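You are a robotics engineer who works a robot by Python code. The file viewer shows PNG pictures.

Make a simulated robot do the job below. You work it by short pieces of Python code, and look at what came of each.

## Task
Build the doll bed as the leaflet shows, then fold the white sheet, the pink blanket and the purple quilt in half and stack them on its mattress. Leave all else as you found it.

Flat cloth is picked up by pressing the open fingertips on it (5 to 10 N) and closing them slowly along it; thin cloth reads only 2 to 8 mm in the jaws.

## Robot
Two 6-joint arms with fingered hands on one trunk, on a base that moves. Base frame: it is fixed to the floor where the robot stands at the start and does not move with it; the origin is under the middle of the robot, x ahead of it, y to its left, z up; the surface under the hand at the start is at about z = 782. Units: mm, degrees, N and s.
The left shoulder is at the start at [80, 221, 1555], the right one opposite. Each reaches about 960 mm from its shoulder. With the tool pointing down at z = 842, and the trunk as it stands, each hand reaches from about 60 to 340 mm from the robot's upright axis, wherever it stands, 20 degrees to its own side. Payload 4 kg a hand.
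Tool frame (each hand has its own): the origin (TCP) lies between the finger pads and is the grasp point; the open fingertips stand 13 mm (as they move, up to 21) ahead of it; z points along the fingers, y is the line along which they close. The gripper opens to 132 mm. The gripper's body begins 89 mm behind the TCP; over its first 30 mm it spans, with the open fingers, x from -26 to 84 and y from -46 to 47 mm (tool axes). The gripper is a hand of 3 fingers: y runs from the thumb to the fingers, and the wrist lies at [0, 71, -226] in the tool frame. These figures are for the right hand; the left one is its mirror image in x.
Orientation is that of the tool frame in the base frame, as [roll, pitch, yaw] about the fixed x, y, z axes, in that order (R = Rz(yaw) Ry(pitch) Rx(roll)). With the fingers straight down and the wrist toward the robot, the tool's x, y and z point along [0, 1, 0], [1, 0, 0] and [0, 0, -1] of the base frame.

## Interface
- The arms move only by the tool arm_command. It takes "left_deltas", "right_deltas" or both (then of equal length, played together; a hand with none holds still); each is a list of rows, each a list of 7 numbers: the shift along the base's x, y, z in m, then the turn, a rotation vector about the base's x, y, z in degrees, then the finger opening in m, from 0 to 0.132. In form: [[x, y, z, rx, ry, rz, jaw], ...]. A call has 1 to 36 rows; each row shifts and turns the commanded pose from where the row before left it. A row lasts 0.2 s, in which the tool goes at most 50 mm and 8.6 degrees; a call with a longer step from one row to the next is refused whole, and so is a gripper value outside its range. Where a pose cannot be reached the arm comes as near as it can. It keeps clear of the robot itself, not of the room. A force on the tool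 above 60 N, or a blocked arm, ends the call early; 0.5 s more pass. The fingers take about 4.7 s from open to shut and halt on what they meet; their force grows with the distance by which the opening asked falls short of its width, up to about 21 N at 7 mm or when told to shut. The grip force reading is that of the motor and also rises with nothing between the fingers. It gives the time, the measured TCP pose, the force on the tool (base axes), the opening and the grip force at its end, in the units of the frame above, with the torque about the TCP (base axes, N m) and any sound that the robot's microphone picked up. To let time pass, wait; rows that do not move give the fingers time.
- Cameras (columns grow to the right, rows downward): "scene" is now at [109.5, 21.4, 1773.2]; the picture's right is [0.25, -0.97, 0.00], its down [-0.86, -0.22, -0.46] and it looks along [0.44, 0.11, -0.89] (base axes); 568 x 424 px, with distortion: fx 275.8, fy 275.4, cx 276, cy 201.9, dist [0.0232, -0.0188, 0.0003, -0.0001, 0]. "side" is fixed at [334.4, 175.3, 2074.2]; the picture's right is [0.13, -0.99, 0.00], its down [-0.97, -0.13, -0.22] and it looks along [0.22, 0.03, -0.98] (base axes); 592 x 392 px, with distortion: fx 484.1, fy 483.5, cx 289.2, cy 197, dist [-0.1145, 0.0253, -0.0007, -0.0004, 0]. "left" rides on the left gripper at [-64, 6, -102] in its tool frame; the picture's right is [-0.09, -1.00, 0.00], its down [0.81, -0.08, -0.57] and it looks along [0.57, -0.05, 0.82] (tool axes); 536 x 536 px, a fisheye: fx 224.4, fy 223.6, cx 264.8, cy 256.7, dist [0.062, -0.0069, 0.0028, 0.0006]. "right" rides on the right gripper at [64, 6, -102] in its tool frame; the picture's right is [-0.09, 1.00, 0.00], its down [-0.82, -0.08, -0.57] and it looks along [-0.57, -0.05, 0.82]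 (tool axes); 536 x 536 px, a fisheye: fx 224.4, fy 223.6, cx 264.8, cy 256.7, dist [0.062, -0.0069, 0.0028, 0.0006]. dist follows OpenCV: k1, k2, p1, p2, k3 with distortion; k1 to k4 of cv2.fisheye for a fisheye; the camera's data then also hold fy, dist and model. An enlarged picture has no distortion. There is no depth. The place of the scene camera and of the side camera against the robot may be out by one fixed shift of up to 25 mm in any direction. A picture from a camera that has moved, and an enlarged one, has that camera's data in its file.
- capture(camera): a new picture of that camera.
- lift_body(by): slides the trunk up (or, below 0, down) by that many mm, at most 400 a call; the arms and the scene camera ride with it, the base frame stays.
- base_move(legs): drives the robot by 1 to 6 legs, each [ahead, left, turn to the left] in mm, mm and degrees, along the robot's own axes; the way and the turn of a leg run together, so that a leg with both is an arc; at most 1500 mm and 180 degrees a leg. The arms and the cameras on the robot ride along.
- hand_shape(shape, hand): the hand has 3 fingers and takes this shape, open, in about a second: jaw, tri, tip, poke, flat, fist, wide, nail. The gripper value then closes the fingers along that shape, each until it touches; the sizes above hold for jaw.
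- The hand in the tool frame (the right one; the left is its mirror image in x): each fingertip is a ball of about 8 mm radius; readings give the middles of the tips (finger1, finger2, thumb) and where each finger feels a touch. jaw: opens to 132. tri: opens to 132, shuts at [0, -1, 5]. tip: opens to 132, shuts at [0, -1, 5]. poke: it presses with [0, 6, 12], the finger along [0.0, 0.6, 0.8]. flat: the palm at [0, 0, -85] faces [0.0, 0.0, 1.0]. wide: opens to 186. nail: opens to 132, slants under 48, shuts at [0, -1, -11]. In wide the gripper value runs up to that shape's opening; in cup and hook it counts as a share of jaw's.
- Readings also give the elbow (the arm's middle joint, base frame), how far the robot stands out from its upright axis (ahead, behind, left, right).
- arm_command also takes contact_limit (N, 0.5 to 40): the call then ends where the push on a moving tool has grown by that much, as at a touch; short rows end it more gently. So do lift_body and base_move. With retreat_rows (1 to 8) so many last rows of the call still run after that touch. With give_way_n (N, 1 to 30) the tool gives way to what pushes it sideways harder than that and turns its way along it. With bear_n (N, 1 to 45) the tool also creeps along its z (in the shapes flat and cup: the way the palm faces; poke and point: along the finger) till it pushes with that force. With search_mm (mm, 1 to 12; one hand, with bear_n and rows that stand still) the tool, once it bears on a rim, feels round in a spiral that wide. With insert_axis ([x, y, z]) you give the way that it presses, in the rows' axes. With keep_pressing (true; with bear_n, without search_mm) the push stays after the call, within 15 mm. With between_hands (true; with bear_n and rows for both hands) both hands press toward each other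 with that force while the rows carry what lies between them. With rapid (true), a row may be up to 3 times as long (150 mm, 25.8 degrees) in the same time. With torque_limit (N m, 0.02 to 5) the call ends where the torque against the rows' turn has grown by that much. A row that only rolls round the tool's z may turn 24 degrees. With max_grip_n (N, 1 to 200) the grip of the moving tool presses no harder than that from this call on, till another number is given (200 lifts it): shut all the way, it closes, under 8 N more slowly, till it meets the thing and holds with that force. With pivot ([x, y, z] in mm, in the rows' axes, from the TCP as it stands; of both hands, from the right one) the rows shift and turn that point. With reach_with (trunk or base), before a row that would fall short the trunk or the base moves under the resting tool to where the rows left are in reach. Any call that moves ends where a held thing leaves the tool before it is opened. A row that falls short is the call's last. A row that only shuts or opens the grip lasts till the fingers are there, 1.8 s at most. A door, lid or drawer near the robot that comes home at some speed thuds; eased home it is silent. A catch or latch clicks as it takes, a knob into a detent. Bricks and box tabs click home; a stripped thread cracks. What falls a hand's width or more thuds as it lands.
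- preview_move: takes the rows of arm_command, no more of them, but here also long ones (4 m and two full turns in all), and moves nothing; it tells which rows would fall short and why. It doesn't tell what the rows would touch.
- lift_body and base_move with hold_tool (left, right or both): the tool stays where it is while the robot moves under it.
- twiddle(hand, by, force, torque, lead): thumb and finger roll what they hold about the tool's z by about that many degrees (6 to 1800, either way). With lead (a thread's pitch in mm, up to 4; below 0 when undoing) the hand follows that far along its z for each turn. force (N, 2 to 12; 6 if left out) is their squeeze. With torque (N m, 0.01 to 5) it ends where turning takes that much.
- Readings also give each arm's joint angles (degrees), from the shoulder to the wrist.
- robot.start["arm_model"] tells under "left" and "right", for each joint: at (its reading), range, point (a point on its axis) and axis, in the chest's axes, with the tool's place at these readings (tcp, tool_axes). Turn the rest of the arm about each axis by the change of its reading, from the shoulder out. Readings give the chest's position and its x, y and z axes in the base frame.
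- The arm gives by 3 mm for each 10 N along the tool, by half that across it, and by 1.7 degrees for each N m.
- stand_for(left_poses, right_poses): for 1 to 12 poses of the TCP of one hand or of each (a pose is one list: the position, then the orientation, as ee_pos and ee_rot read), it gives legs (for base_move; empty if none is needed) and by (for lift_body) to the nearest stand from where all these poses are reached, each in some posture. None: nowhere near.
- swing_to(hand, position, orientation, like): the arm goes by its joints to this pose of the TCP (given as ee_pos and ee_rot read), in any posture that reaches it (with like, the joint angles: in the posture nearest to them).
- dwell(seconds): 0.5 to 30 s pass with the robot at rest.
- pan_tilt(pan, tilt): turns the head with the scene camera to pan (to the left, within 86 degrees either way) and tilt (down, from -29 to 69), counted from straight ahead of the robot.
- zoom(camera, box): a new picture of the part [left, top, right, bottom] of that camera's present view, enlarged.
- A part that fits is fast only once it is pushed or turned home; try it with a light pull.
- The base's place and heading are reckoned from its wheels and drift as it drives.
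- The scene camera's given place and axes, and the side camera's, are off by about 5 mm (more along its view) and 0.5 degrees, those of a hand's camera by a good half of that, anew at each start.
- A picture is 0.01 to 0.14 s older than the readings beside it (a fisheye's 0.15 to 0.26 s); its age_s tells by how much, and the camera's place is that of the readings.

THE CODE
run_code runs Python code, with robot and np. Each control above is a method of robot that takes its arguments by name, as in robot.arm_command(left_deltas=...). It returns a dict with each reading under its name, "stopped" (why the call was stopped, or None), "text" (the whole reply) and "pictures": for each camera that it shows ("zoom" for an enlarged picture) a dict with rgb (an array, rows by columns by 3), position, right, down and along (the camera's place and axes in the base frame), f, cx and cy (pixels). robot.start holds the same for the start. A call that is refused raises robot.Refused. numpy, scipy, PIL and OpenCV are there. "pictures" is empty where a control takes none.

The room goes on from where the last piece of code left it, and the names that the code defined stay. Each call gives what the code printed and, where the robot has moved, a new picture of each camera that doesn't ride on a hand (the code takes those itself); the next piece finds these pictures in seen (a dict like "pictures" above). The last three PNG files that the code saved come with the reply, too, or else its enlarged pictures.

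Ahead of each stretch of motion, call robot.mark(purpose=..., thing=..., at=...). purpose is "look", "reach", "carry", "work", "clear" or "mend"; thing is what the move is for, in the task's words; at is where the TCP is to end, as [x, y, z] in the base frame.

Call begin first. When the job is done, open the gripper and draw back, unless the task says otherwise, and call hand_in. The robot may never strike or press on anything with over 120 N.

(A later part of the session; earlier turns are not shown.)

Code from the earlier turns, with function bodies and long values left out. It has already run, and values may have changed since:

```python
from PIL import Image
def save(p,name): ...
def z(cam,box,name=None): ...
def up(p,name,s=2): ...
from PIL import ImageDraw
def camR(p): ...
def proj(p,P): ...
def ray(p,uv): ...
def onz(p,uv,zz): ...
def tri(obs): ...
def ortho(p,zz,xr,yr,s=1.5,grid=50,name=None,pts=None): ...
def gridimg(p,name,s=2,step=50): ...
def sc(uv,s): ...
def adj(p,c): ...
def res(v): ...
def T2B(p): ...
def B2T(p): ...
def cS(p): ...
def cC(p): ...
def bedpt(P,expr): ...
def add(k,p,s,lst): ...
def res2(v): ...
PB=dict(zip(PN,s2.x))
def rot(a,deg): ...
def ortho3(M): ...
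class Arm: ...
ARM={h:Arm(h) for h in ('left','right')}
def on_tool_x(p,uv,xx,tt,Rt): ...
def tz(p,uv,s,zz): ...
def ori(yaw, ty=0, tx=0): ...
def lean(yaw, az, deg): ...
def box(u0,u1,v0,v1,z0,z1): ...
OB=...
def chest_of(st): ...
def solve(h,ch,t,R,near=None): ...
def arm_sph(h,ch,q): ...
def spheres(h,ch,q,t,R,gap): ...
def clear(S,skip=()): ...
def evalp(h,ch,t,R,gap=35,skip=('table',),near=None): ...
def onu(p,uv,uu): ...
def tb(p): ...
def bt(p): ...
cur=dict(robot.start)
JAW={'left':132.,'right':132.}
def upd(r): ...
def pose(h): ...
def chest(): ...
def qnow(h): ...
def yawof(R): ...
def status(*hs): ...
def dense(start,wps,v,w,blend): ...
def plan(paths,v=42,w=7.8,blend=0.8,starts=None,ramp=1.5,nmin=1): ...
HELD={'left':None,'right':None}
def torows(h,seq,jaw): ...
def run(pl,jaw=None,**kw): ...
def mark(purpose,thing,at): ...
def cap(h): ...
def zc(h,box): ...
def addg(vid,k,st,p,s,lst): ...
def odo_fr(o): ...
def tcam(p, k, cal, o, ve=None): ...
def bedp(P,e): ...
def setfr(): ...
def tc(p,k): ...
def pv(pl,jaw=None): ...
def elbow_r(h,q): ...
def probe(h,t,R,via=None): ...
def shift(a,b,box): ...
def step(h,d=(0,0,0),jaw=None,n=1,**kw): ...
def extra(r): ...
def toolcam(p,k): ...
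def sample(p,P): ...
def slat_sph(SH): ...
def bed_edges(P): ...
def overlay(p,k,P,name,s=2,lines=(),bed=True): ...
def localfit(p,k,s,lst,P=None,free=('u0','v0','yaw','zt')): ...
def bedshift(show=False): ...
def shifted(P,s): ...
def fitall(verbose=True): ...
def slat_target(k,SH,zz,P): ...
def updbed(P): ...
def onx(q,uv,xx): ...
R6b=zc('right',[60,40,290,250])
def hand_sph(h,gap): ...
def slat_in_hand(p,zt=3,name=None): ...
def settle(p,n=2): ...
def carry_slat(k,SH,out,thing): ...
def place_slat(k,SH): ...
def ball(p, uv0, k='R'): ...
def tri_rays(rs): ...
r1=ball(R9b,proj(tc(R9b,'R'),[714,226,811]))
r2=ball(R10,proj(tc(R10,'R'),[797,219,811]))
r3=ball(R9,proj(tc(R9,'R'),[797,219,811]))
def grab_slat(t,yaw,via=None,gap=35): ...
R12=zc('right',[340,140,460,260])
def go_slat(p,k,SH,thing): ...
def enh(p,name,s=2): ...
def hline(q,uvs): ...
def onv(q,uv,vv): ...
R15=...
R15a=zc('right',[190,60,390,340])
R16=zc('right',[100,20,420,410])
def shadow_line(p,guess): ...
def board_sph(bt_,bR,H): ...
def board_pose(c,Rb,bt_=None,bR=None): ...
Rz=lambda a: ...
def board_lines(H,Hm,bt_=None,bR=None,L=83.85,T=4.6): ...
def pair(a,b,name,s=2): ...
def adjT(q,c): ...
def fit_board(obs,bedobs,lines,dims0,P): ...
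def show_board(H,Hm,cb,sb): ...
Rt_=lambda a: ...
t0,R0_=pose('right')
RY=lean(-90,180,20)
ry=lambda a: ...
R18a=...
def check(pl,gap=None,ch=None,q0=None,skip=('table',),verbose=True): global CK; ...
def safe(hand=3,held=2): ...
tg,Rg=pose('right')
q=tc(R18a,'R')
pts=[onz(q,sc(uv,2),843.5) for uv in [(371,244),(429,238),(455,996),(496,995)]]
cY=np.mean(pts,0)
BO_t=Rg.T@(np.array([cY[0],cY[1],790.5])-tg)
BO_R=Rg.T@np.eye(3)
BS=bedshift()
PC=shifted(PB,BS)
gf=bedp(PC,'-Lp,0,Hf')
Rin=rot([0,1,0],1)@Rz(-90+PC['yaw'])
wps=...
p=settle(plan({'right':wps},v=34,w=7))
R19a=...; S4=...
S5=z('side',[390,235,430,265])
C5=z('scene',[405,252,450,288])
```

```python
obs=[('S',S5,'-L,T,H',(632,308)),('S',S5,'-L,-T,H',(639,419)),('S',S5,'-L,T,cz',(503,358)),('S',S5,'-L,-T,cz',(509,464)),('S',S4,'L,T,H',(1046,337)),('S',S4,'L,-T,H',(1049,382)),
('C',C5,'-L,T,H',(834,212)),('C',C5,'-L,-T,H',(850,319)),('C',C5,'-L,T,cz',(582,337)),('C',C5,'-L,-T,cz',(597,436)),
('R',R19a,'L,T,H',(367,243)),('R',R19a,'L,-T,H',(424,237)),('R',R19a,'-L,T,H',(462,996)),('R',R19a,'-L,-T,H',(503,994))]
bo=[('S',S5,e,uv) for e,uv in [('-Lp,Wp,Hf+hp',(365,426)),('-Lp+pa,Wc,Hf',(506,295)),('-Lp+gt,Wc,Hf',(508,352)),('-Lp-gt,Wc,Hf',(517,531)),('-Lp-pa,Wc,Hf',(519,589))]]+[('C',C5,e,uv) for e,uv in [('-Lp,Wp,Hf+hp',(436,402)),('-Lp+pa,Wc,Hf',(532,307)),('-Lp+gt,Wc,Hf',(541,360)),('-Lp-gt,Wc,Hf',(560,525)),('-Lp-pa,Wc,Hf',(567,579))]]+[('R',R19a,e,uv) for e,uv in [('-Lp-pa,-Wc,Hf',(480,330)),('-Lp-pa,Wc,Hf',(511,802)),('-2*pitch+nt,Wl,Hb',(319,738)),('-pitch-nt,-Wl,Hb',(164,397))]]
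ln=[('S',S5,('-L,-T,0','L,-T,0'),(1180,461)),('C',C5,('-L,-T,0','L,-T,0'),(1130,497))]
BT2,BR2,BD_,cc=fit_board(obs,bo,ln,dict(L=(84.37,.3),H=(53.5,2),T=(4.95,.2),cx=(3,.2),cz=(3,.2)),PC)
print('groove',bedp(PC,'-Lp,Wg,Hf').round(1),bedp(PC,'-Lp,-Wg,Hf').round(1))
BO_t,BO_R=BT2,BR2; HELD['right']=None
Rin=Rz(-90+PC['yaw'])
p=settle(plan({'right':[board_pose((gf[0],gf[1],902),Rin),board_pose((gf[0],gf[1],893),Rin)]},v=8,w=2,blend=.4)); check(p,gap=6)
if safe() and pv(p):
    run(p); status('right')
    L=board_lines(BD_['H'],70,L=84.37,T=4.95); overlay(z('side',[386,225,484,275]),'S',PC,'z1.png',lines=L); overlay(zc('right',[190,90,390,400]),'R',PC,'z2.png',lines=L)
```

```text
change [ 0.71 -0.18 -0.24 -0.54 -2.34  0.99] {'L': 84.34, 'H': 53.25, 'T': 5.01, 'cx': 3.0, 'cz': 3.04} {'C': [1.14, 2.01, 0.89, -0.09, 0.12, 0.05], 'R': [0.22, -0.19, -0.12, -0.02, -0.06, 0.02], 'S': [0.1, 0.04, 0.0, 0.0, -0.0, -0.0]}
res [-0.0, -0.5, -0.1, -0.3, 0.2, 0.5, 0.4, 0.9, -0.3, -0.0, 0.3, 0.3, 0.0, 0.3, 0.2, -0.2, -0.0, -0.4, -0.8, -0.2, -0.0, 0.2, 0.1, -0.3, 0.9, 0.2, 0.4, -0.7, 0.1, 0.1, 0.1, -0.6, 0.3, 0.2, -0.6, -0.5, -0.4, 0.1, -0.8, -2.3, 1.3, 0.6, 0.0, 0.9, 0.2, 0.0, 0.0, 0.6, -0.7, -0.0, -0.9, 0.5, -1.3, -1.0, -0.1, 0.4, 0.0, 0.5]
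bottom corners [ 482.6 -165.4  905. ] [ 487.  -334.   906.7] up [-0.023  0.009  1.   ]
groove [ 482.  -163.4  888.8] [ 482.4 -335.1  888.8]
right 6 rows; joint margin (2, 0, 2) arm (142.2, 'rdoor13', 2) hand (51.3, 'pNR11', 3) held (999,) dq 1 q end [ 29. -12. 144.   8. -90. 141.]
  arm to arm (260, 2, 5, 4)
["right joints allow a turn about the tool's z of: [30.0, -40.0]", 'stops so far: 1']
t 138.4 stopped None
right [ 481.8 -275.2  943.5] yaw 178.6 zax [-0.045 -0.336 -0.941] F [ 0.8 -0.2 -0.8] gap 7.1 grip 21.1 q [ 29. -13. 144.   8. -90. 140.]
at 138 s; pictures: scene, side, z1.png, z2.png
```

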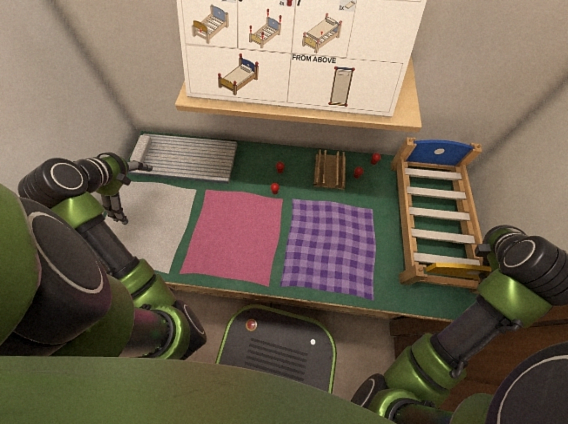

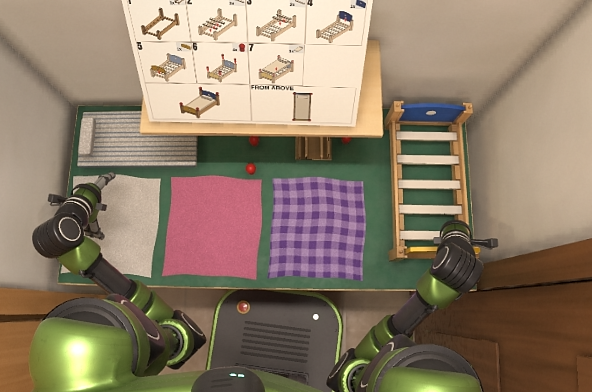

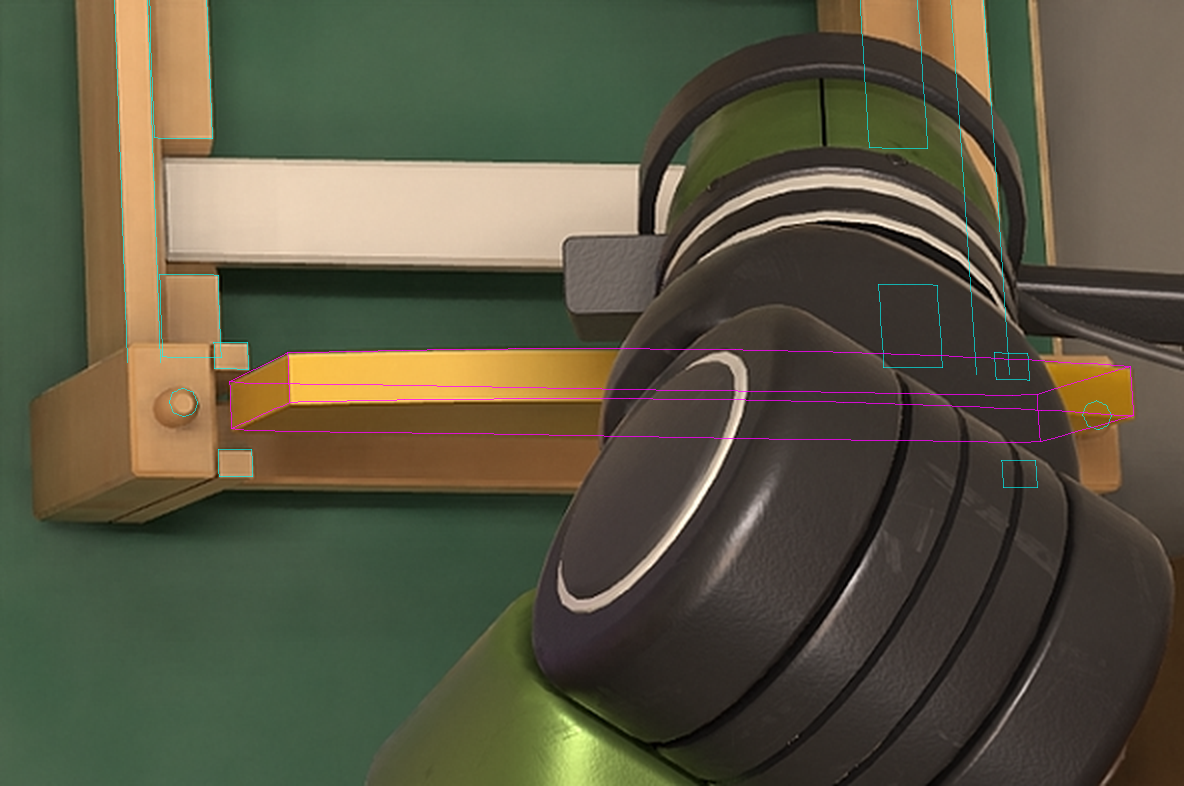

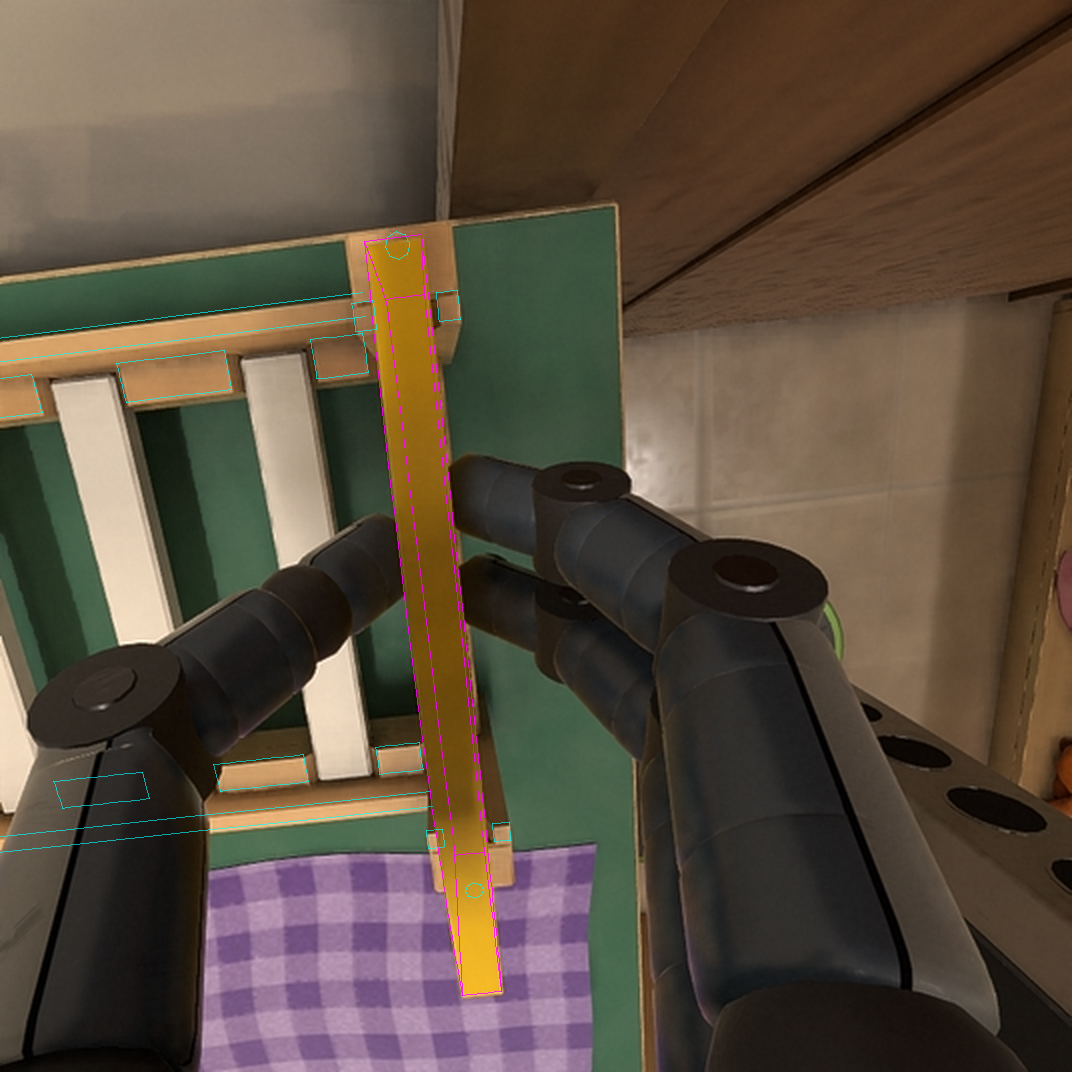

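```python
p=plan({'right':[board_pose((gf[0],gf[1],885),Rin),board_pose((gf[0],gf[1],822),Rin)]},v=5,w=2,ramp=.5,blend=.4); check(p,gap=6)
r=run(p,contact_limit=5); status('right'); t,R=pose('right'); print('bottom',(t+R@BO_t).round(1))
up(z('scene',[400,240,520,330]),'z1.png')
# knobs from all the views so far
rs={'k3':[ball(R15a,proj(tc(R15a,'R'),[806,-34,813])),ball(R6b,proj(tc(R6b,'R'),[806,-34,813]))],
'k4':[ball(R18a,proj(tc(R18a,'R'),[868,-91,813])),ball(R6b,proj(tc(R6b,'R'),[868,-91,813])),ball(R16,proj(tc(R16,'R'),[868,-91,813]))],
'k2':[r2,r3,ball(R12,proj(tc(R12,'R'),[797,220,813])),ball(R15,proj(tc(R15,'R'),[797,220,813]))],
'k1':[r1,ball(R6b,proj(tc(R6b,'R'),[715,227,813]))]}
for k,v in rs.items(): print(k,tri_rays(v),[(o+d*(813-o[2])/d[2]).round(1).tolist() for o,d,a,f in v])
```

```text
right 15 rows; joint margin (4, 0, 2) arm (136.9, 'pNL11', 14) hand (30.1, 'crossN17', 14) held (999,) dq 1 q end [ 29. -19. 135.   8. -76. 139.]
  arm to arm (246, 13, 5, 4)
["right joints allow a turn about the tool's z of: [20.0, -50.0]", 'stops so far: 1', "stopped in row 15 (right hand): the force on the tool changed by as much as was asked; the commanded pose now lies on the row's line, as far along as the tool got"]
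t 142.1 stopped stopped in row 15 (right hand): the force on the tool changed by as much as was asked; the commanded pose now lies on the row's line, as far along as the tool got
right [ 481.6 -276.   879.8] yaw 178.7 zax [-0.05  -0.328 -0.943] F [ 0.3 -0.   0.1] gap 7.4 grip 21.0 q [ 30. -18. 136.   9. -77. 138.]
bottom [ 481.7 -249.6  829.1]
k3 (array([805.7, -33.2, 813.8]), [12.48, 13.34]) [[806.0, -33.7, 813.0], [806.0, -32.9, 813.0]]
k4 (array([868. , -90. , 813.2]), [12.85, 13.34, 12.85]) [[868.4, -90.2, 813.0], [868.1, -89.9, 813.0], [867.8, -90.2, 813.0]]
k2 (array([796.1, 220.7, 812.2]), [13.04, 13.12, 13.07, 12.81]) [[796.2, 220.4, 813.0], [797.1, 220.4, 813.0], [796.7, 221.3, 813.0], [794.9, 219.7, 813.0]]
k1 (array([713.1, 229.1, 810.9]), [13.34, 13.58]) [[715.2, 227.3, 813.0], [712.7, 226.5, 813.0]]
at 142 s; pictures: scene, side, z1.png
```

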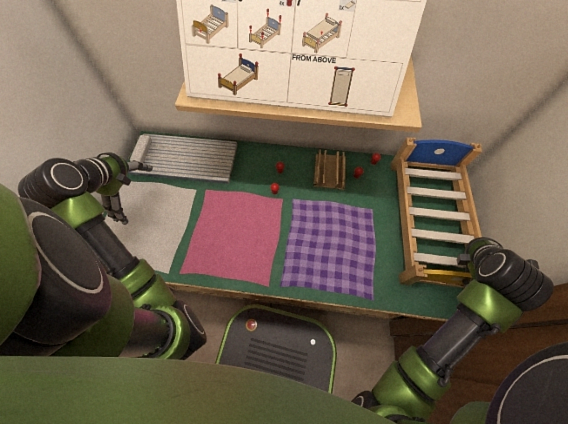

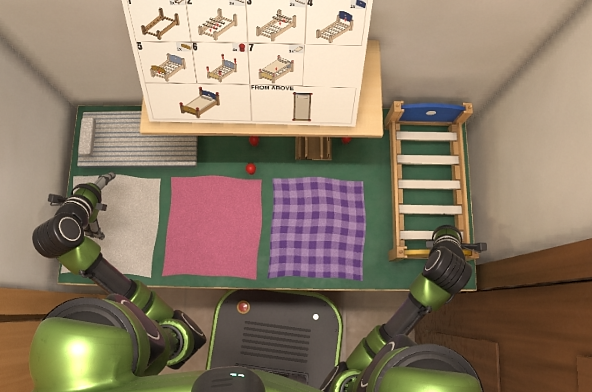

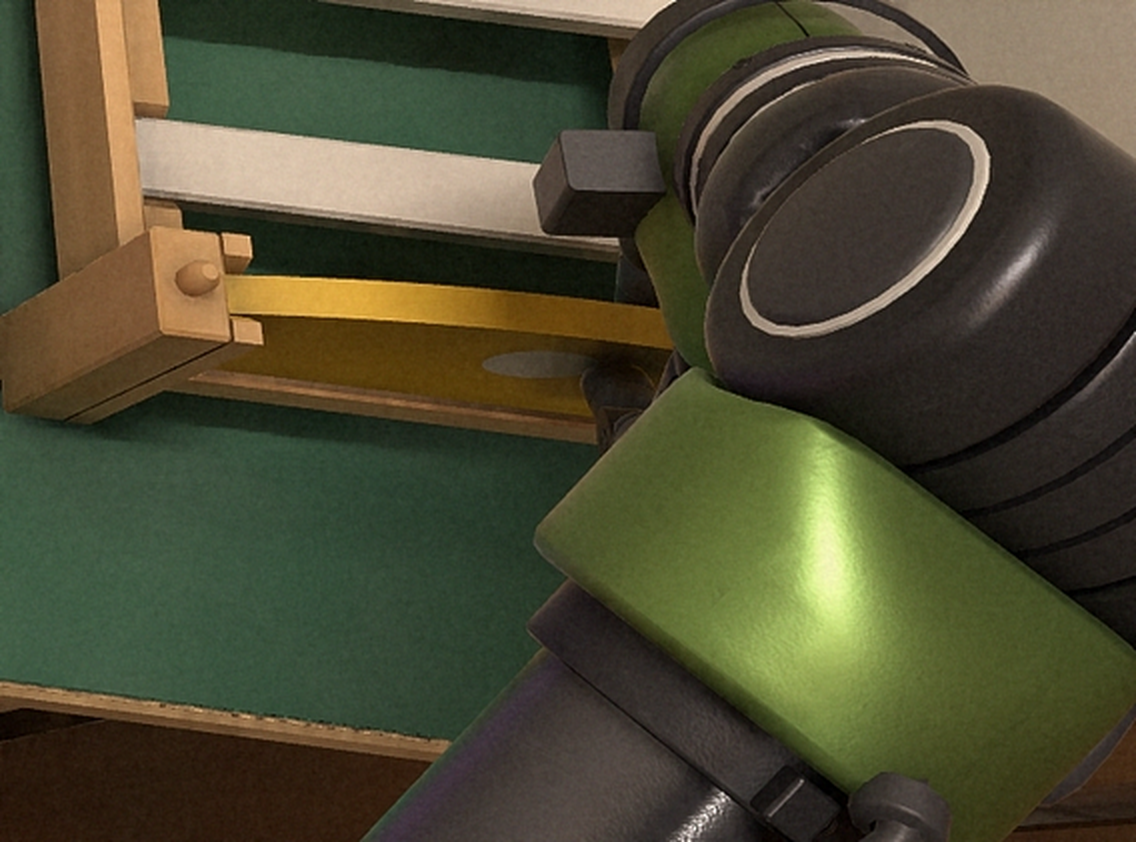

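```python
KN={'k1':(714.5,227.5),'k2':(796.4,220.7),'k3':(805.9,-33.3),'k4':(868,-90.1)}; KZ=813.
for k,(a,b) in KN.items(): OB[k]=box(a-11,a+11,b-11,b+11,784,826)
OB['foot']=box(477,487.5,-334,-164,828,899)
GB=np.array([0,1.9,5.5])
def postboxes(P):
    for nm,a,b,H in (('pNL',-1,1,P['Hf']),('pNR',-1,-1,P['Hf']),('pFL',1,1,P['Hh']),('pFR',1,-1,P['Hh'])):
        c=bedp(P,(a*P['Lp'],b*91.5,H)); OB[nm]=box(c[0]-14.2,c[0]+14.2,c[1]-12.7,c[1]+12.7,784,c[2])
postboxes(PC)
PEG={nm:bedp(PC,e) for nm,e in dict(NL='-Lp,Wp,Hf',NR='-Lp,-Wp,Hf',FL='Lp,Wp,Hh',FR='Lp,-Wp,Hh').items()}; print(PEG)
ch=chest()
def score(c,R,gap,skip,ups):
    s=99
    for dz in ups:
        t=np.array(c)+[0,0,dz]-R@GB; q=solve('right',ch,t,R)
        if q is None: return -99
        a,H=spheres('right',ch,q,t,R,gap); s=min(s,ARM['right'].margin(q)*2,clear(a)[0]-8,clear(H,skip)[0]*1.5)
        if s<0: return s
    return s
LE=[(ty,tx) for ty in (-40,-30,-20,-10,0,10,20,30) for tx in (-20,-10,0,10,20)]
YW=list(range(-195,16,15))
print(ori(-90,20)[:,2],lean(-90,180,20)[:,2],ori(-180,0,10)[:,2])
SK={k:{le:max((score((*KN[k],KZ),ori(y,*le),38,('table',k),(0,22)),y) for y in YW) for le in LE} for k in KN}
SP={k:{le:max((score(PEG[k]+[0,0,28.7],ori(y,*le),34,('table',),(0,25)),y) for y in YW) for le in LE} for k in PEG}
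for nm,S in list(SK.items())+list(SP.items()):
    print(nm,[(le,round(s[0]),s[1]) for le,s in sorted(S.items(),key=lambda x:abs(x[0][0])+abs(x[0][1])*1.5) if s[0]>6][:14])
```

```text
{'NL': array([ 481.97996298, -153.98253227,  888.76318461]), 'NR': array([ 482.38534276, -344.46215911,  888.76318461]), 'FL': array([ 855.50005687, -153.18760477,  919.13700558]), 'FR': array([ 855.90543665, -343.66723161,  919.13700558])}
[ 3.42020143e-01  2.09426937e-17 -9.39692621e-01] [ 3.42020143e-01 -4.18853874e-17 -9.39692621e-01] [ 1.73648178e-01  2.12657685e-17 -9.84807753e-01]
k1 [((0, 0), 14, -165), ((-10, 0), 22, -195), ((10, 0), 24, -120), ((0, 10), 44, -195), ((-20, 0), 37, -195), ((20, 0), 49, -120), ((-10, 10), 46, -195), ((10, -10), 7, -105), ((10, 10), 48, -120), ((-30, 0), 38, -195), ((0, 20), 54, -195), ((30, 0), 69, -105), ((-20, -10), 13, -195), ((-20, 10), 47, -195)]
k2 [((-10, 0), 7, -165), ((10, 0), 8, -135), ((0, 10), 16, -165), ((-20, 0), 20, -180), ((20, 0), 18, -120), ((-10, 10), 20, -180), ((10, 10), 22, -135), ((-30, 0), 34, -180), ((0, 20), 35, -135), ((30, 0), 40, -105), ((-20, -10), 11, -195), ((-20, 10), 26, -180), ((20, -10), 12, -120), ((20, 10), 33, -120)]
k3 [((-10, 0), 9, -195), ((10, 0), 9, -165), ((0, 10), 23, -120), ((-20, 0), 27, -135), ((20, 0), 20, -150), ((-10, 10), 23, -120), ((10, 10), 20, -150), ((-30, 0), 16, -135), ((0, 20), 37, -150), ((30, 0), 22, -150), ((-20, -10), 13, -150), ((-20, 10), 27, -195), ((20, -10), 11, -135), ((20, 10), 32, -150)]
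k4 [((20, 0), 14, -135), ((30, 0), 20, -135), ((20, 10), 10, -150), ((-10, 20), 9, -195), ((30, -10), 22, -120), ((30, 10), 20, -135), ((-30, -20), 12, 15), ((30, -20), 22, -90), ((30, 20), 18, -150), ((-40, -20), 16, 15)]
NL [((-10, 0), 8, -165), ((-20, 0), 11, -180), ((-10, -10), 7, -180), ((-10, 10), 10, -150), ((-30, 0), 8, -180), ((-20, 10), 15, -165), ((-10, 20), 8, -150), ((10, 20), 6, -135), ((-30, 10), 16, -180), ((30, -10), 6, -180), ((-20, 20), 12, -165), ((20, -20), 9, -180), ((-40, 10), 10, -180), ((-30, 20), 12, -165)]
NR [((20, 0), 19, -150), ((10, -10), 12, -180), ((30, 0), 17, -195), ((20, -10), 25, -180), ((20, 10), 13, -195), ((10, -20), 8, -195), ((30, -10), 21, -180), ((30, 10), 22, -150), ((20, -20), 21, -180), ((20, 20), 11, -195), ((-40, -10), 7, 15), ((30, -20), 25, -180), ((30, 20), 16, -165), ((-40, -20), 16, 15)]
FL [((10, 0), 12, -135), ((0, 10), 15, -150), ((20, 0), 22, -120), ((-10, 10), 7, -150), ((10, 10), 18, -150), ((0, 20), 15, -165), ((30, 0), 19, -120), ((20, -10), 19, -90), ((20, 10), 18, -135), ((-10, 20), 13, -165), ((10, 20), 17, -165), ((30, -10), 16, -90), ((30, 10), 18, -135), ((-20, 20), 12, -165)]
FR [((10, 0), 9, -150), ((20, 0), 24, -135), ((10, 10), 13, -165), ((0, 20), 8, -195), ((30, 0), 24, -135), ((20, -10), 13, -135), ((20, 10), 24, -150), ((10, 20), 17, -180), ((30, -10), 21, -135), ((30, 10), 22, -150), ((20, 20), 19, -165), ((-40, -10), 6, 15), ((-30, -20), 8, 15), ((30, -20), 15, -135)]
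at 142 s; pictures: none, as the robot has not moved
```

```python
def kpose(c,R): return np.array(c,float)-R@GB,R
for le in [(10,-10),(10,-5),(12,-8),(14,-5)]:
    print(le,[(y,round(score((*KN['k1'],KZ),ori(y,*le),38,('table','k1'),(0,12)))) for y in (-90,-105,-120,-135)],[(y,round(score(PEG['NR']+[0,0,28.7],ori(y,*le),34,('table',),(0,20)))) for y in (-165,-180,-190)])
LEa=(12,-8); Rk=ori(-112,*LEa); t0,R0_=pose('right'); c=np.array([*KN['k1'],KZ])
p=settle(plan({'right':[(t0+[2,3,16],R0_),(t0+[20,8,50],R0_),((575,-130,935),ori(-160,16,-4)),((590,100,885),ori(-125,*LEa)),kpose(c+[-70,-3,40],Rk),kpose(c+[-25,0,26],Rk)]})); n=len(p['right']); js=[18]*3+[42]*(n-3); check(p,gap=js)
if safe() and pv(p):
    mark('clear','yellow footboard',t0+[20,8,50]); step('right',jaw=18)
    mark('reach','first knob',kpose(c,Rk)[0]); run(p,jaw={'right':js}); status('right')
    Ka=zc('right',[200,130,340,290]); up(Ka,'z1.png',1); b=ball(Ka,proj(tc(Ka,'R'),c)); print((b[0]+b[1]*(KZ-b[0][2])/b[1][2]).round(1),(b[0]+b[1]*13/np.sin(b[2])).round(1),b[3],tri_rays([b,r1]))
    up(z('side',[386,225,484,275]),'z2.png'); print(bedshift())
```

```text
(10, -10) [(-90, 13), (-105, 17), (-120, 15), (-135, 11)] [(-165, 11), (-180, 12), (-190, -1)]
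(10, -5) [(-90, 14), (-105, 21), (-120, 23), (-135, 13)] [(-165, 15), (-180, -2), (-190, -13)]
(12, -8) [(-90, 19), (-105, 22), (-120, 22), (-135, 11)] [(-165, 16), (-180, 9), (-190, -2)]
(14, -5) [(-90, 26), (-105, 31), (-120, 31), (-135, 11)] [(-165, 19), (-180, 5), (-190, -2)]
right 19 rows; joint margin (6, 2, 2) arm (32.5, 'shelf13', 16) hand (1.9, 'foot17', 0) held (999,) dq 7 q end [-41.  18.  92.   9. -77. 143.]
  arm to arm (195, 14, 5, 7)
at 142 s; pictures: none, as the robot has not moved
```

```python
if safe(hand=1) and pv(p):
    mark('clear','yellow footboard',t0+[20,8,50]); step('right',jaw=18)
    mark('reach','first knob',kpose(c,Rk)[0]); run(p,jaw={'right':js}); status('right')
    Ka=zc('right',[200,130,340,290]); up(Ka,'z1.png',1); b=ball(Ka,proj(tc(Ka,'R'),c)); print((b[0]+b[1]*(KZ-b[0][2])/b[1][2]).round(1),(b[0]+b[1]*13/np.sin(b[2])).round(1),b[3],tri_rays([b,r1]))
    up(z('side',[386,225,484,275]),'z2.png'); print(bedshift())
```

```text
["right joints allow a turn about the tool's z of: [20.0, -70.0]", 'stops so far: 1']
t 147.4 stopped None
right [689.7 230.7 843.6] yaw -113.7 zax [ 0.14  -0.203 -0.969] F [ 0.6 -0.2  0.8] gap 41.9 grip 0.0 q [-41.  17.  93.   9. -77. 143.]
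[717.2 228.  813. ] [717.6 227.8 817. ] 0.986737400530504 (array([716.6, 227.3, 814.1]), [13.28, 12.92])
bed shift [ 3.16 -0.3   0.02] {'FL': ([3.12, -0.16], 0.94), 'FR': ([3.22, -0.29], 0.93), 'NL': ([3.1, -0.37], 0.86), 'NR': ([2.88, -0.6], 0.62)}
[ 3.16059349 -0.30137837  0.02423098]
at 147 s; pictures: scene, side, z1.png, z2.png
```

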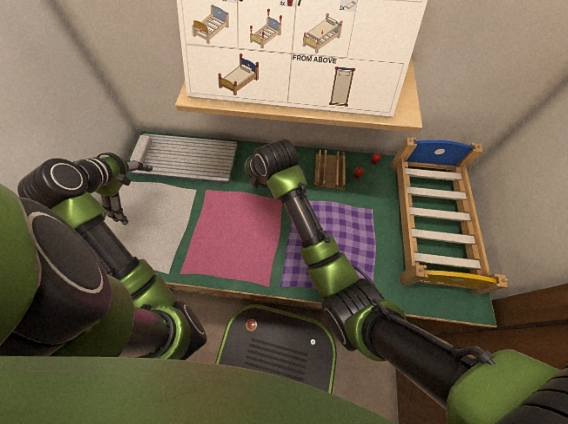

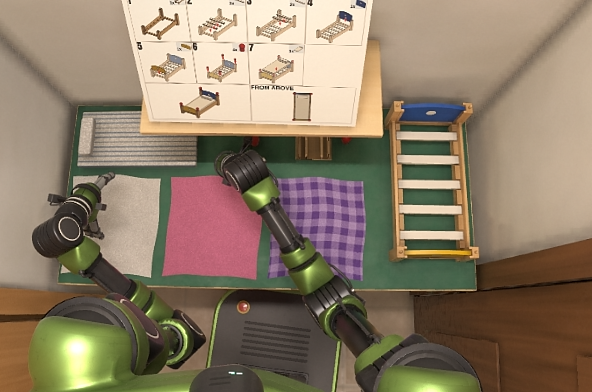

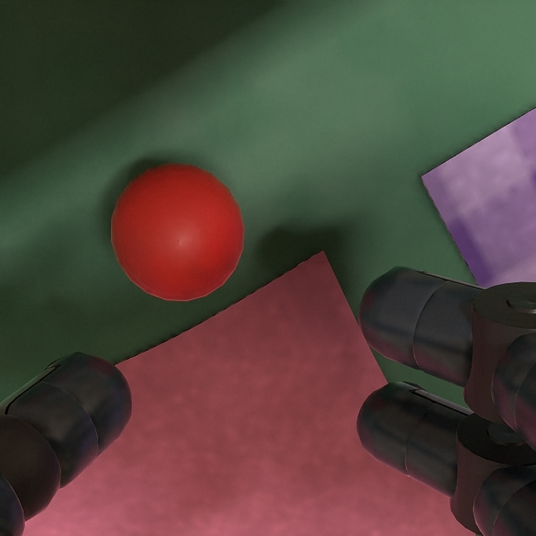

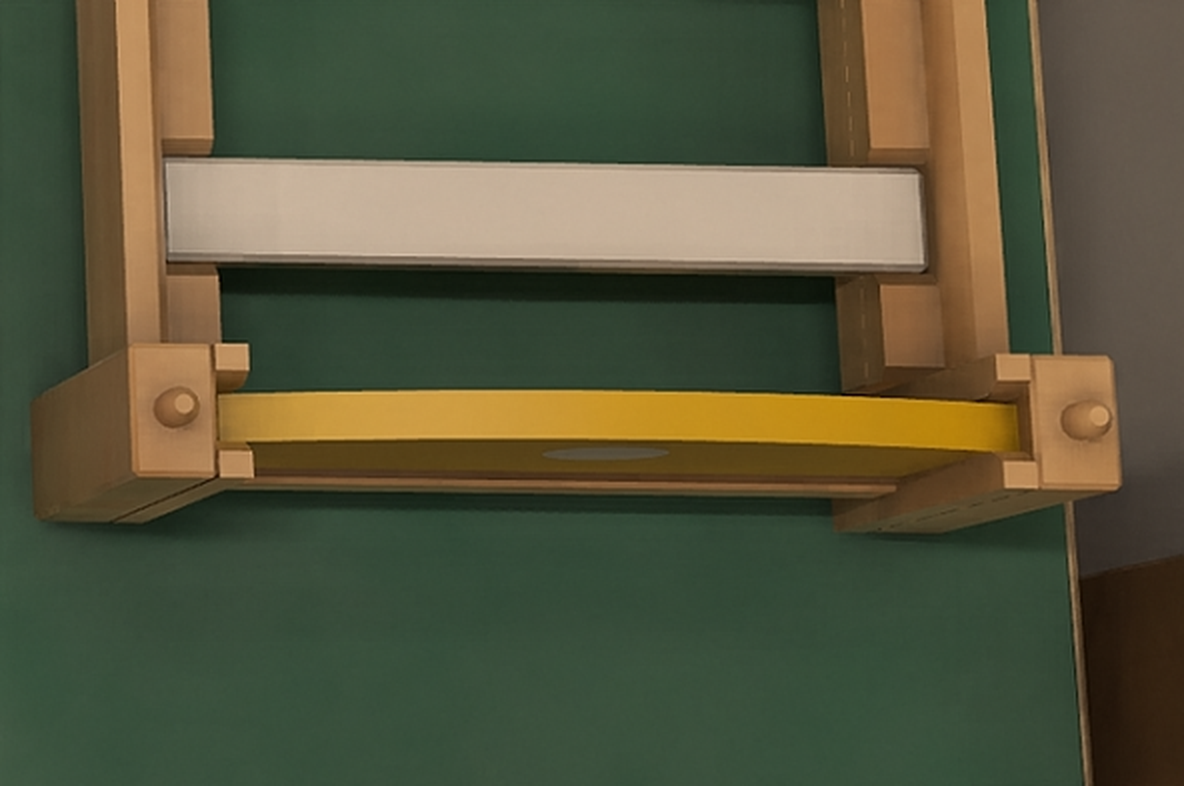

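```python
c=np.array([717.1,227.9,813.2]); KN['k1']=tuple(c[:2])
def knob_grab(k,c,R,grip=8,via=None):
    p=settle(plan({'right':(via or [])+[kpose(c+[-2,0,12],R),kpose(c,R)]},v=14),1); check(p,gap=36,skip=('table',k))
    run(p,jaw={'right':34}); status('right')
    K0=zc('right',[215,195,325,305]); q=toolcam(K0,'R'); t,Rr=pose('right'); b=ball(K0,proj(tc(K0,'R'),c)); X=b[0]+b[1]*(c[2]-b[0][2])/b[1][2]; print('ball in tool',(Rr.T@(X-t)).round(1),b[3])
    r=upd(robot.arm_command(right_deltas=[[0,0,0,0,0,0,0.004]]*3,max_grip_n=grip)); JAW['right']=4; status('right'); print(extra(r),cur['right_fingertips'])
    K1=zc('right',[215,195,325,305]); pair(K0,K1,'z1.png',1); return K0,K1
K0,K1=knob_grab('k1',c,Rk)
```

```text
right 6 rows; joint margin (29, 0, 5) arm (30.0, 'shelf13', 1) hand (53.3, 'k223', 4) held (999,) dq 3 q end [-39.  21.  83.  10. -72. 140.]
  arm to arm (196, 2, 5, 4)
["right joints allow a turn about the tool's z of: [20.0, -80.0]", 'stops so far: 1']
t 148.8 stopped None
right [717.6 231.6 818.5] yaw -113.7 zax [ 0.138 -0.204 -0.969] F [0.8 0.2 1.1] gap 33.5 grip 0.1 q [-39.  20.  84.  10. -72. 141.]
ball in tool [-1.   3.8  5.8] 0.39317507418397624
t 150.6 stopped None
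right [717.5 231.6 818.4] yaw -113.7 zax [ 0.138 -0.204 -0.969] F [0.8 0.1 1.5] gap 19.8 grip 5.8 q [-39.  20.  84.  10. -72. 141.]
['left_mean force: [0.08, 0.17, 0.27]', 'right_mean force: [0.86, 0.3, 1.47]', 'right_touch: [[6.6, 10.0, 6.6], [-9.2, 15.1, 6.3], [-1.4, -11.7, 6.1]]'] [[12.1, 14.4, 4.0], [-12.8, 20.2, 4.9], [-0.3, -17.5, 4.7]]
at 151 s; pictures: scene, side, z1.png
```

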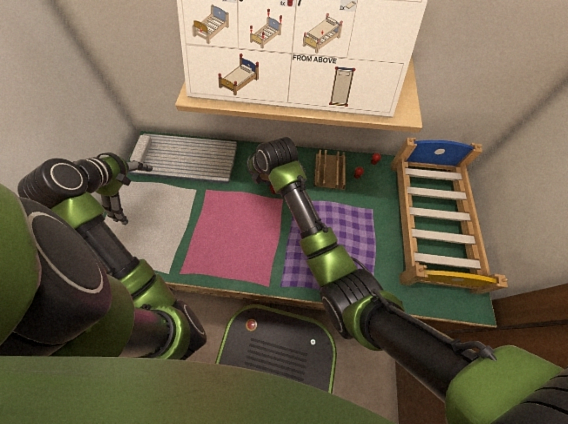

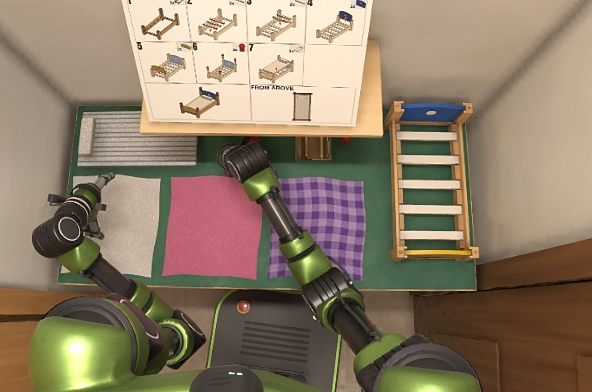

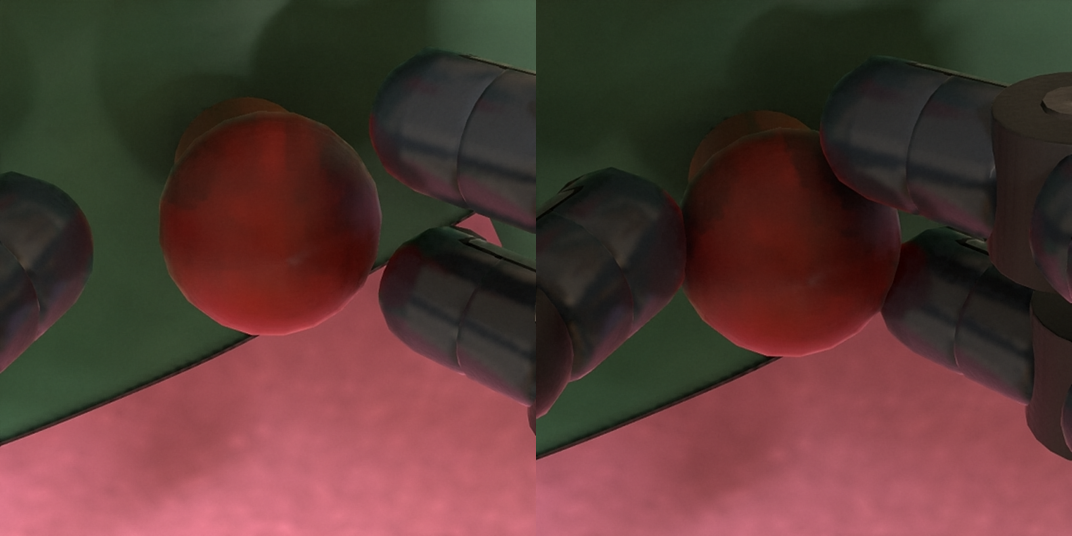

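```python
import inspect
status('right','left')
print(OB.keys()); print(HELD)
```

```text
t 150.6 stopped None
right [717.5 231.6 818.4] yaw -113.7 zax [ 0.138 -0.204 -0.969] F [0.8 0.1 1.5] gap 19.8 grip 5.8 q [-39.  20.  84.  10. -72. 141.]
left [579.8 572.  935.5] yaw 167.5 zax [ 0.161  0.058 -0.985] F [0.3 0.2 0.3] gap 131.8 grip 0.0 q [ 52.  -8. 138.  37. -94. 135.]
dict_keys(['shelf', 'leaf', 'back', 'rwall', 'rdoor', 'lwall', 'ldoor', 'table', 'pNL', 'pNR', 'pFL', 'pFR', 'railL', 'railR', 'crossN', 'crossF', 'k1', 'k2', 'k3', 'k4', 'rack', 'rackY', 'matt', 'pillow', 'slats', 'head', 'rackB', 'foot'])
{'left': None, 'right': None}
at 151 s; pictures: none, as the robot has not moved
```

```python
up(K1,'z1.png',1)
print(K1['rgb'].shape)
```

```text
(536, 536, 3)
at 151 s; pictures: z1.png
```

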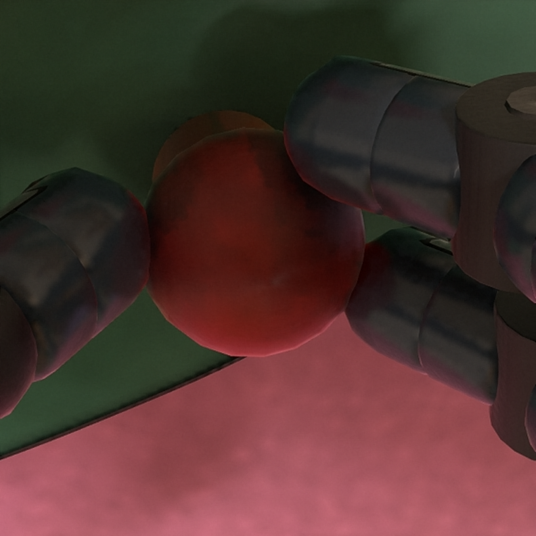

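```python
t,R=pose('right'); q=tc(K1,'R')
b=ball(K1,(255,240)); print(b)
X=b[0]+b[1]*(812.7-b[0][2])/b[1][2]; X2=b[0]+b[1]*13/np.sin(b[2]); print(X,X2,R.T@(X-t),R.T@(X2-t))
def drawk(p,q,c,ax,name,s=1.5,extra_c=[]):
    im=Image.fromarray(np.clip(255*(p['rgb']/255.)**0.6,0,255).astype('uint8')).resize((int(p['rgb'].shape[1]*s),int(p['rgb'].shape[0]*s)),Image.BICUBIC); d=ImageDraw.Draw(im)
    ax=np.array(ax,float); e1=np.cross(ax,[1,0,0.01]); e1/=np.linalg.norm(e1); e2=np.cross(ax,e1); a=np.linspace(0,2*np.pi,40)
    C=c-ax*28.7+9.65*(np.outer(np.cos(a),e1)+np.outer(np.sin(a),e2))
    for u in proj(q,C)*s+(s-1)/2: d.ellipse([u[0]-1,u[1]-1,u[0]+1,u[1]+1],fill=(0,255,255))
    v=c-q['position']; L=np.linalg.norm(v); v/=L; f1=np.cross(v,[0,0,1.]); f1/=np.linalg.norm(f1); f2=np.cross(v,f1)
    C=c+13*L/np.sqrt(L*L-169)*(np.outer(np.cos(a),f1)+np.outer(np.sin(a),f2))
    for u in proj(q,C)*s+(s-1)/2: d.ellipse([u[0]-1,u[1]-1,u[0]+1,u[1]+1],fill=(255,255,0))
    for cc,rr in extra_c:
        C=np.array(cc)+rr*np.c_[np.cos(a),np.sin(a),0*a]
        for u in proj(q,C)*s+(s-1)/2: d.ellipse([u[0]-1,u[1]-1,u[0]+1,u[1]+1],fill=(0,255,0))
    im.save(name)
drawk(K1,q,X,[0,0,1],'z1.png')
```

```text
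(array([758.7980405 , 222.786758  , 932.35244193]), array([-0.34578319,  0.06026921, -0.93637685]), np.float64(0.10355167580281248), np.float64(0.21852970795568982))
[714.61304965 230.48809953 812.7       ] [715.31033202 230.36656483 814.58823256] [-3.34938897  1.35597302  5.35657009] [-2.28298443  1.44263123  3.64728155]
at 151 s; pictures: z1.png
```

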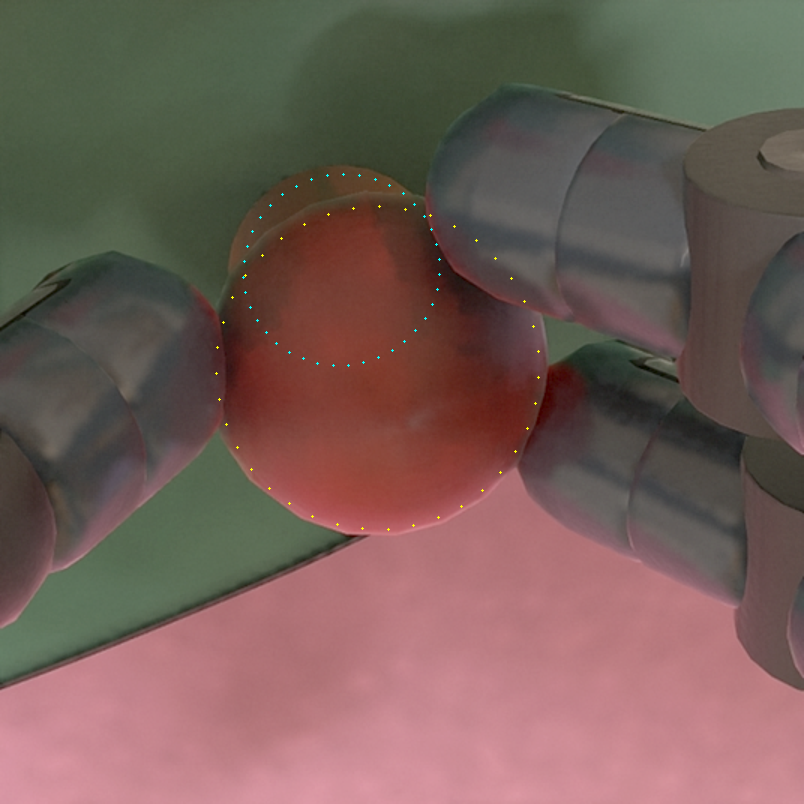

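```python
from scipy.optimize import least_squares
def conefit(q,pts,s=1.5):
    D=np.array([ray(q,((x-(s-1)/2)/s,(y-(s-1)/2)/s)) for x,y in pts]); n=np.linalg.lstsq(D,np.ones(len(D)),rcond=None)[0]; L=np.linalg.norm(n)
    return n/L,np.arccos(1/L)
n,a=conefit(q,[(218,350),(222,425),(262,485),(330,524),(385,536),(450,522),(515,470),(545,390),(547,340),(375,191),(300,208),(255,245),(228,285)])
X=q['position']+n*(812.7-q['position'][2])/n[2]; print(X,np.linalg.norm(X-q['position'])*np.sin(a), R.T@(X-t))
X2=q['position']+n*13/np.sin(a); print(X2,R.T@(X2-t))
P=np.array([onz(q,((x-.25)/1.5,(y-.25)/1.5),784) for x,y in [(230,262),(245,215),(285,178),(335,166),(380,173),(410,192)]])
r=least_squares(lambda x:np.linalg.norm(P[:,:2]-x[:2],axis=1)-x[2],[714,230,9.6]); print(r.x,r.fun)
r=least_squares(lambda x:np.linalg.norm(P[:,:2]-x[:2],axis=1)-9.65,[714,230]); print(r.x,r.fun)
print(KN)
```

```text
[714.90898073 230.0508219  812.7       ] 13.712656697665754 [-2.92037712  1.63496959  5.48655727]
[717.18992694 229.67330324 818.91842405] [ 0.56926479  1.90585719 -0.1493147 ]
[714.99421391 230.93142018  10.46095219] [-0.04933418  0.06468242  0.04769802 -0.1074079   0.0150242   0.02933744]
[716.00848679 230.75759704] [ 0.35143746  0.07469378 -0.15837027 -0.26477015  0.10017001  0.40313122]
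{'k1': (np.float64(717.1), np.float64(227.9)), 'k2': (796.4, 220.7), 'k3': (805.9, -33.3), 'k4': (868, -90.1)}
at 151 s; pictures: none, as the robot has not moved
```

```python
t,R=pose('right')
KB=R.T@(np.array([714.9,230.1,812.7])-t); KF=R.T@(np.array([715.0,230.6,784])-t); print(KB,KF)
HELD['right']=np.array([[*KB,14],[*(KB*.35+KF*.65),10.6]])
OB.pop('k1',None)
def footpose(f,R): return np.array(f,float)-R@KF,R
Rk1=Rz(-165+112)@R if np.shape(Rz(1))==(3,3) else None
print(PEG, np.round(Rk1,3), np.round(ori(-165,12,-8),3))
pg=np.array(PEG['NR'])
wps=[(t+[0,0,45],R),footpose([660,60,915],Rz(-20)@R),footpose([520,-270,935],Rz(-48)@R),footpose(pg+[0,0,22],Rk1)]
p=settle(plan({'right':wps})); check(p,gap=20); print(safe(), pv(p))
```

```text
[-2.94658581  1.59391865  5.47528503] [-8.95760552 -2.75949191 33.20370832]
{'NL': array([ 481.97996298, -153.98253227,  888.76318461]), 'NR': array([ 482.38534276, -344.46215911,  888.76318461]), 'FL': array([ 855.50005687, -153.18760477,  919.13700558]), 'FR': array([ 855.90543665, -343.66723161,  919.13700558])} [[ 0.252 -0.964 -0.08 ]
 [-0.945 -0.228 -0.233]
 [ 0.206  0.134 -0.969]] [[ 0.253 -0.964 -0.081]
 [-0.945 -0.228 -0.235]
 [ 0.208  0.136 -0.969]]
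right 20 rows; joint margin (6, 13, 4) arm (0.4, 'shelf13', 2) hand (13.3, 'shelf8', 3) held (13.6, 'foot1', 17) dq 8 q end [  44.    2.  132.   25. -107.  125.]
  arm to arm (196, 0, 5, 4)
False True
at 151 s; pictures: scene, side
```

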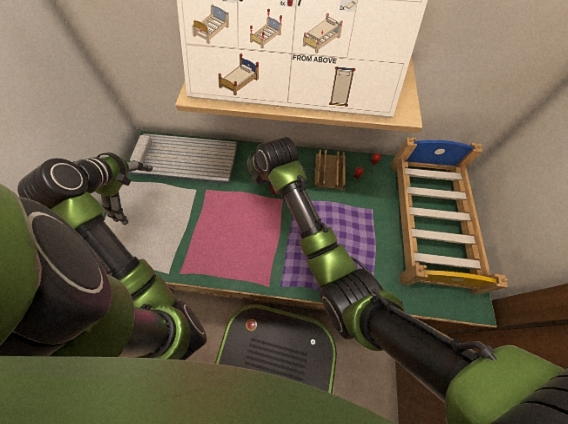

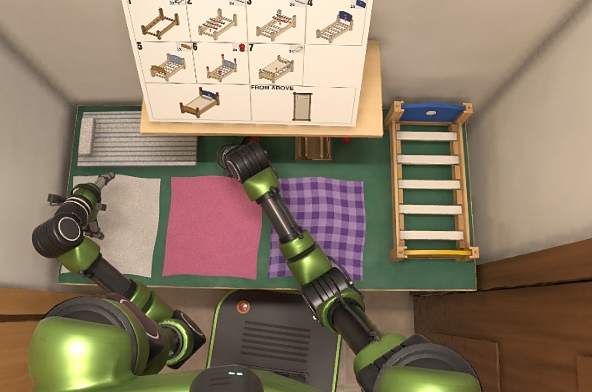

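```python
wps=[(t+[-2,0,16],R),footpose([640,170,830],Rz(-10)@R),footpose([580,-30,925],Rz(-28)@R),footpose([520,-270,930],Rz(-48)@R),footpose(pg+[0,0,22],Rk1)]
p=settle(plan({'right':wps})); check(p,gap=20); print(safe())
if safe() and pv(p):
    mark('carry','red knob',footpose(pg,Rk1)[0]); r=run(p); status('right')
    A=zc('right',[215,195,325,305]); B=zc('right',[170,130,370,330])
    t,R=pose('right'); drawk(A,tc(A,'R'),t+R@KB,(R@(KB-KF))/np.linalg.norm(KB-KF),'z1.png',extra_c=[(pg,4.5),(pg+[0,0,10.7],2)])
    drawk(B,tc(B,'R'),t+R@KB,(R@(KB-KF))/np.linalg.norm(KB-KF),'z2.png',extra_c=[(pg,4.5),(pg+[0,0,10.7],2)])
```

```text
right 20 rows; joint margin (6, 11, 2) arm (30.4, 'shelf13', 0) hand (15.8, 'rdoor6', 17) held (13.6, 'foot1', 17) dq 9 q end [  44.    2.  132.   25. -107.  125.]
  arm to arm (196, 0, 5, 4)
True
["right joints allow a turn about the tool's z of: [50.0, -10.0]", 'stops so far: 1']
t 155.4 stopped None
right [ 484.3 -346.8  945.2] yaw -166.4 zax [-0.08  -0.235 -0.969] F [ 0.6  0.2 -0.4] gap 19.2 grip 5.2 q [  44.    2.  132.   26. -108.  124.]
at 155 s; pictures: scene, side, z1.png, z2.png
```

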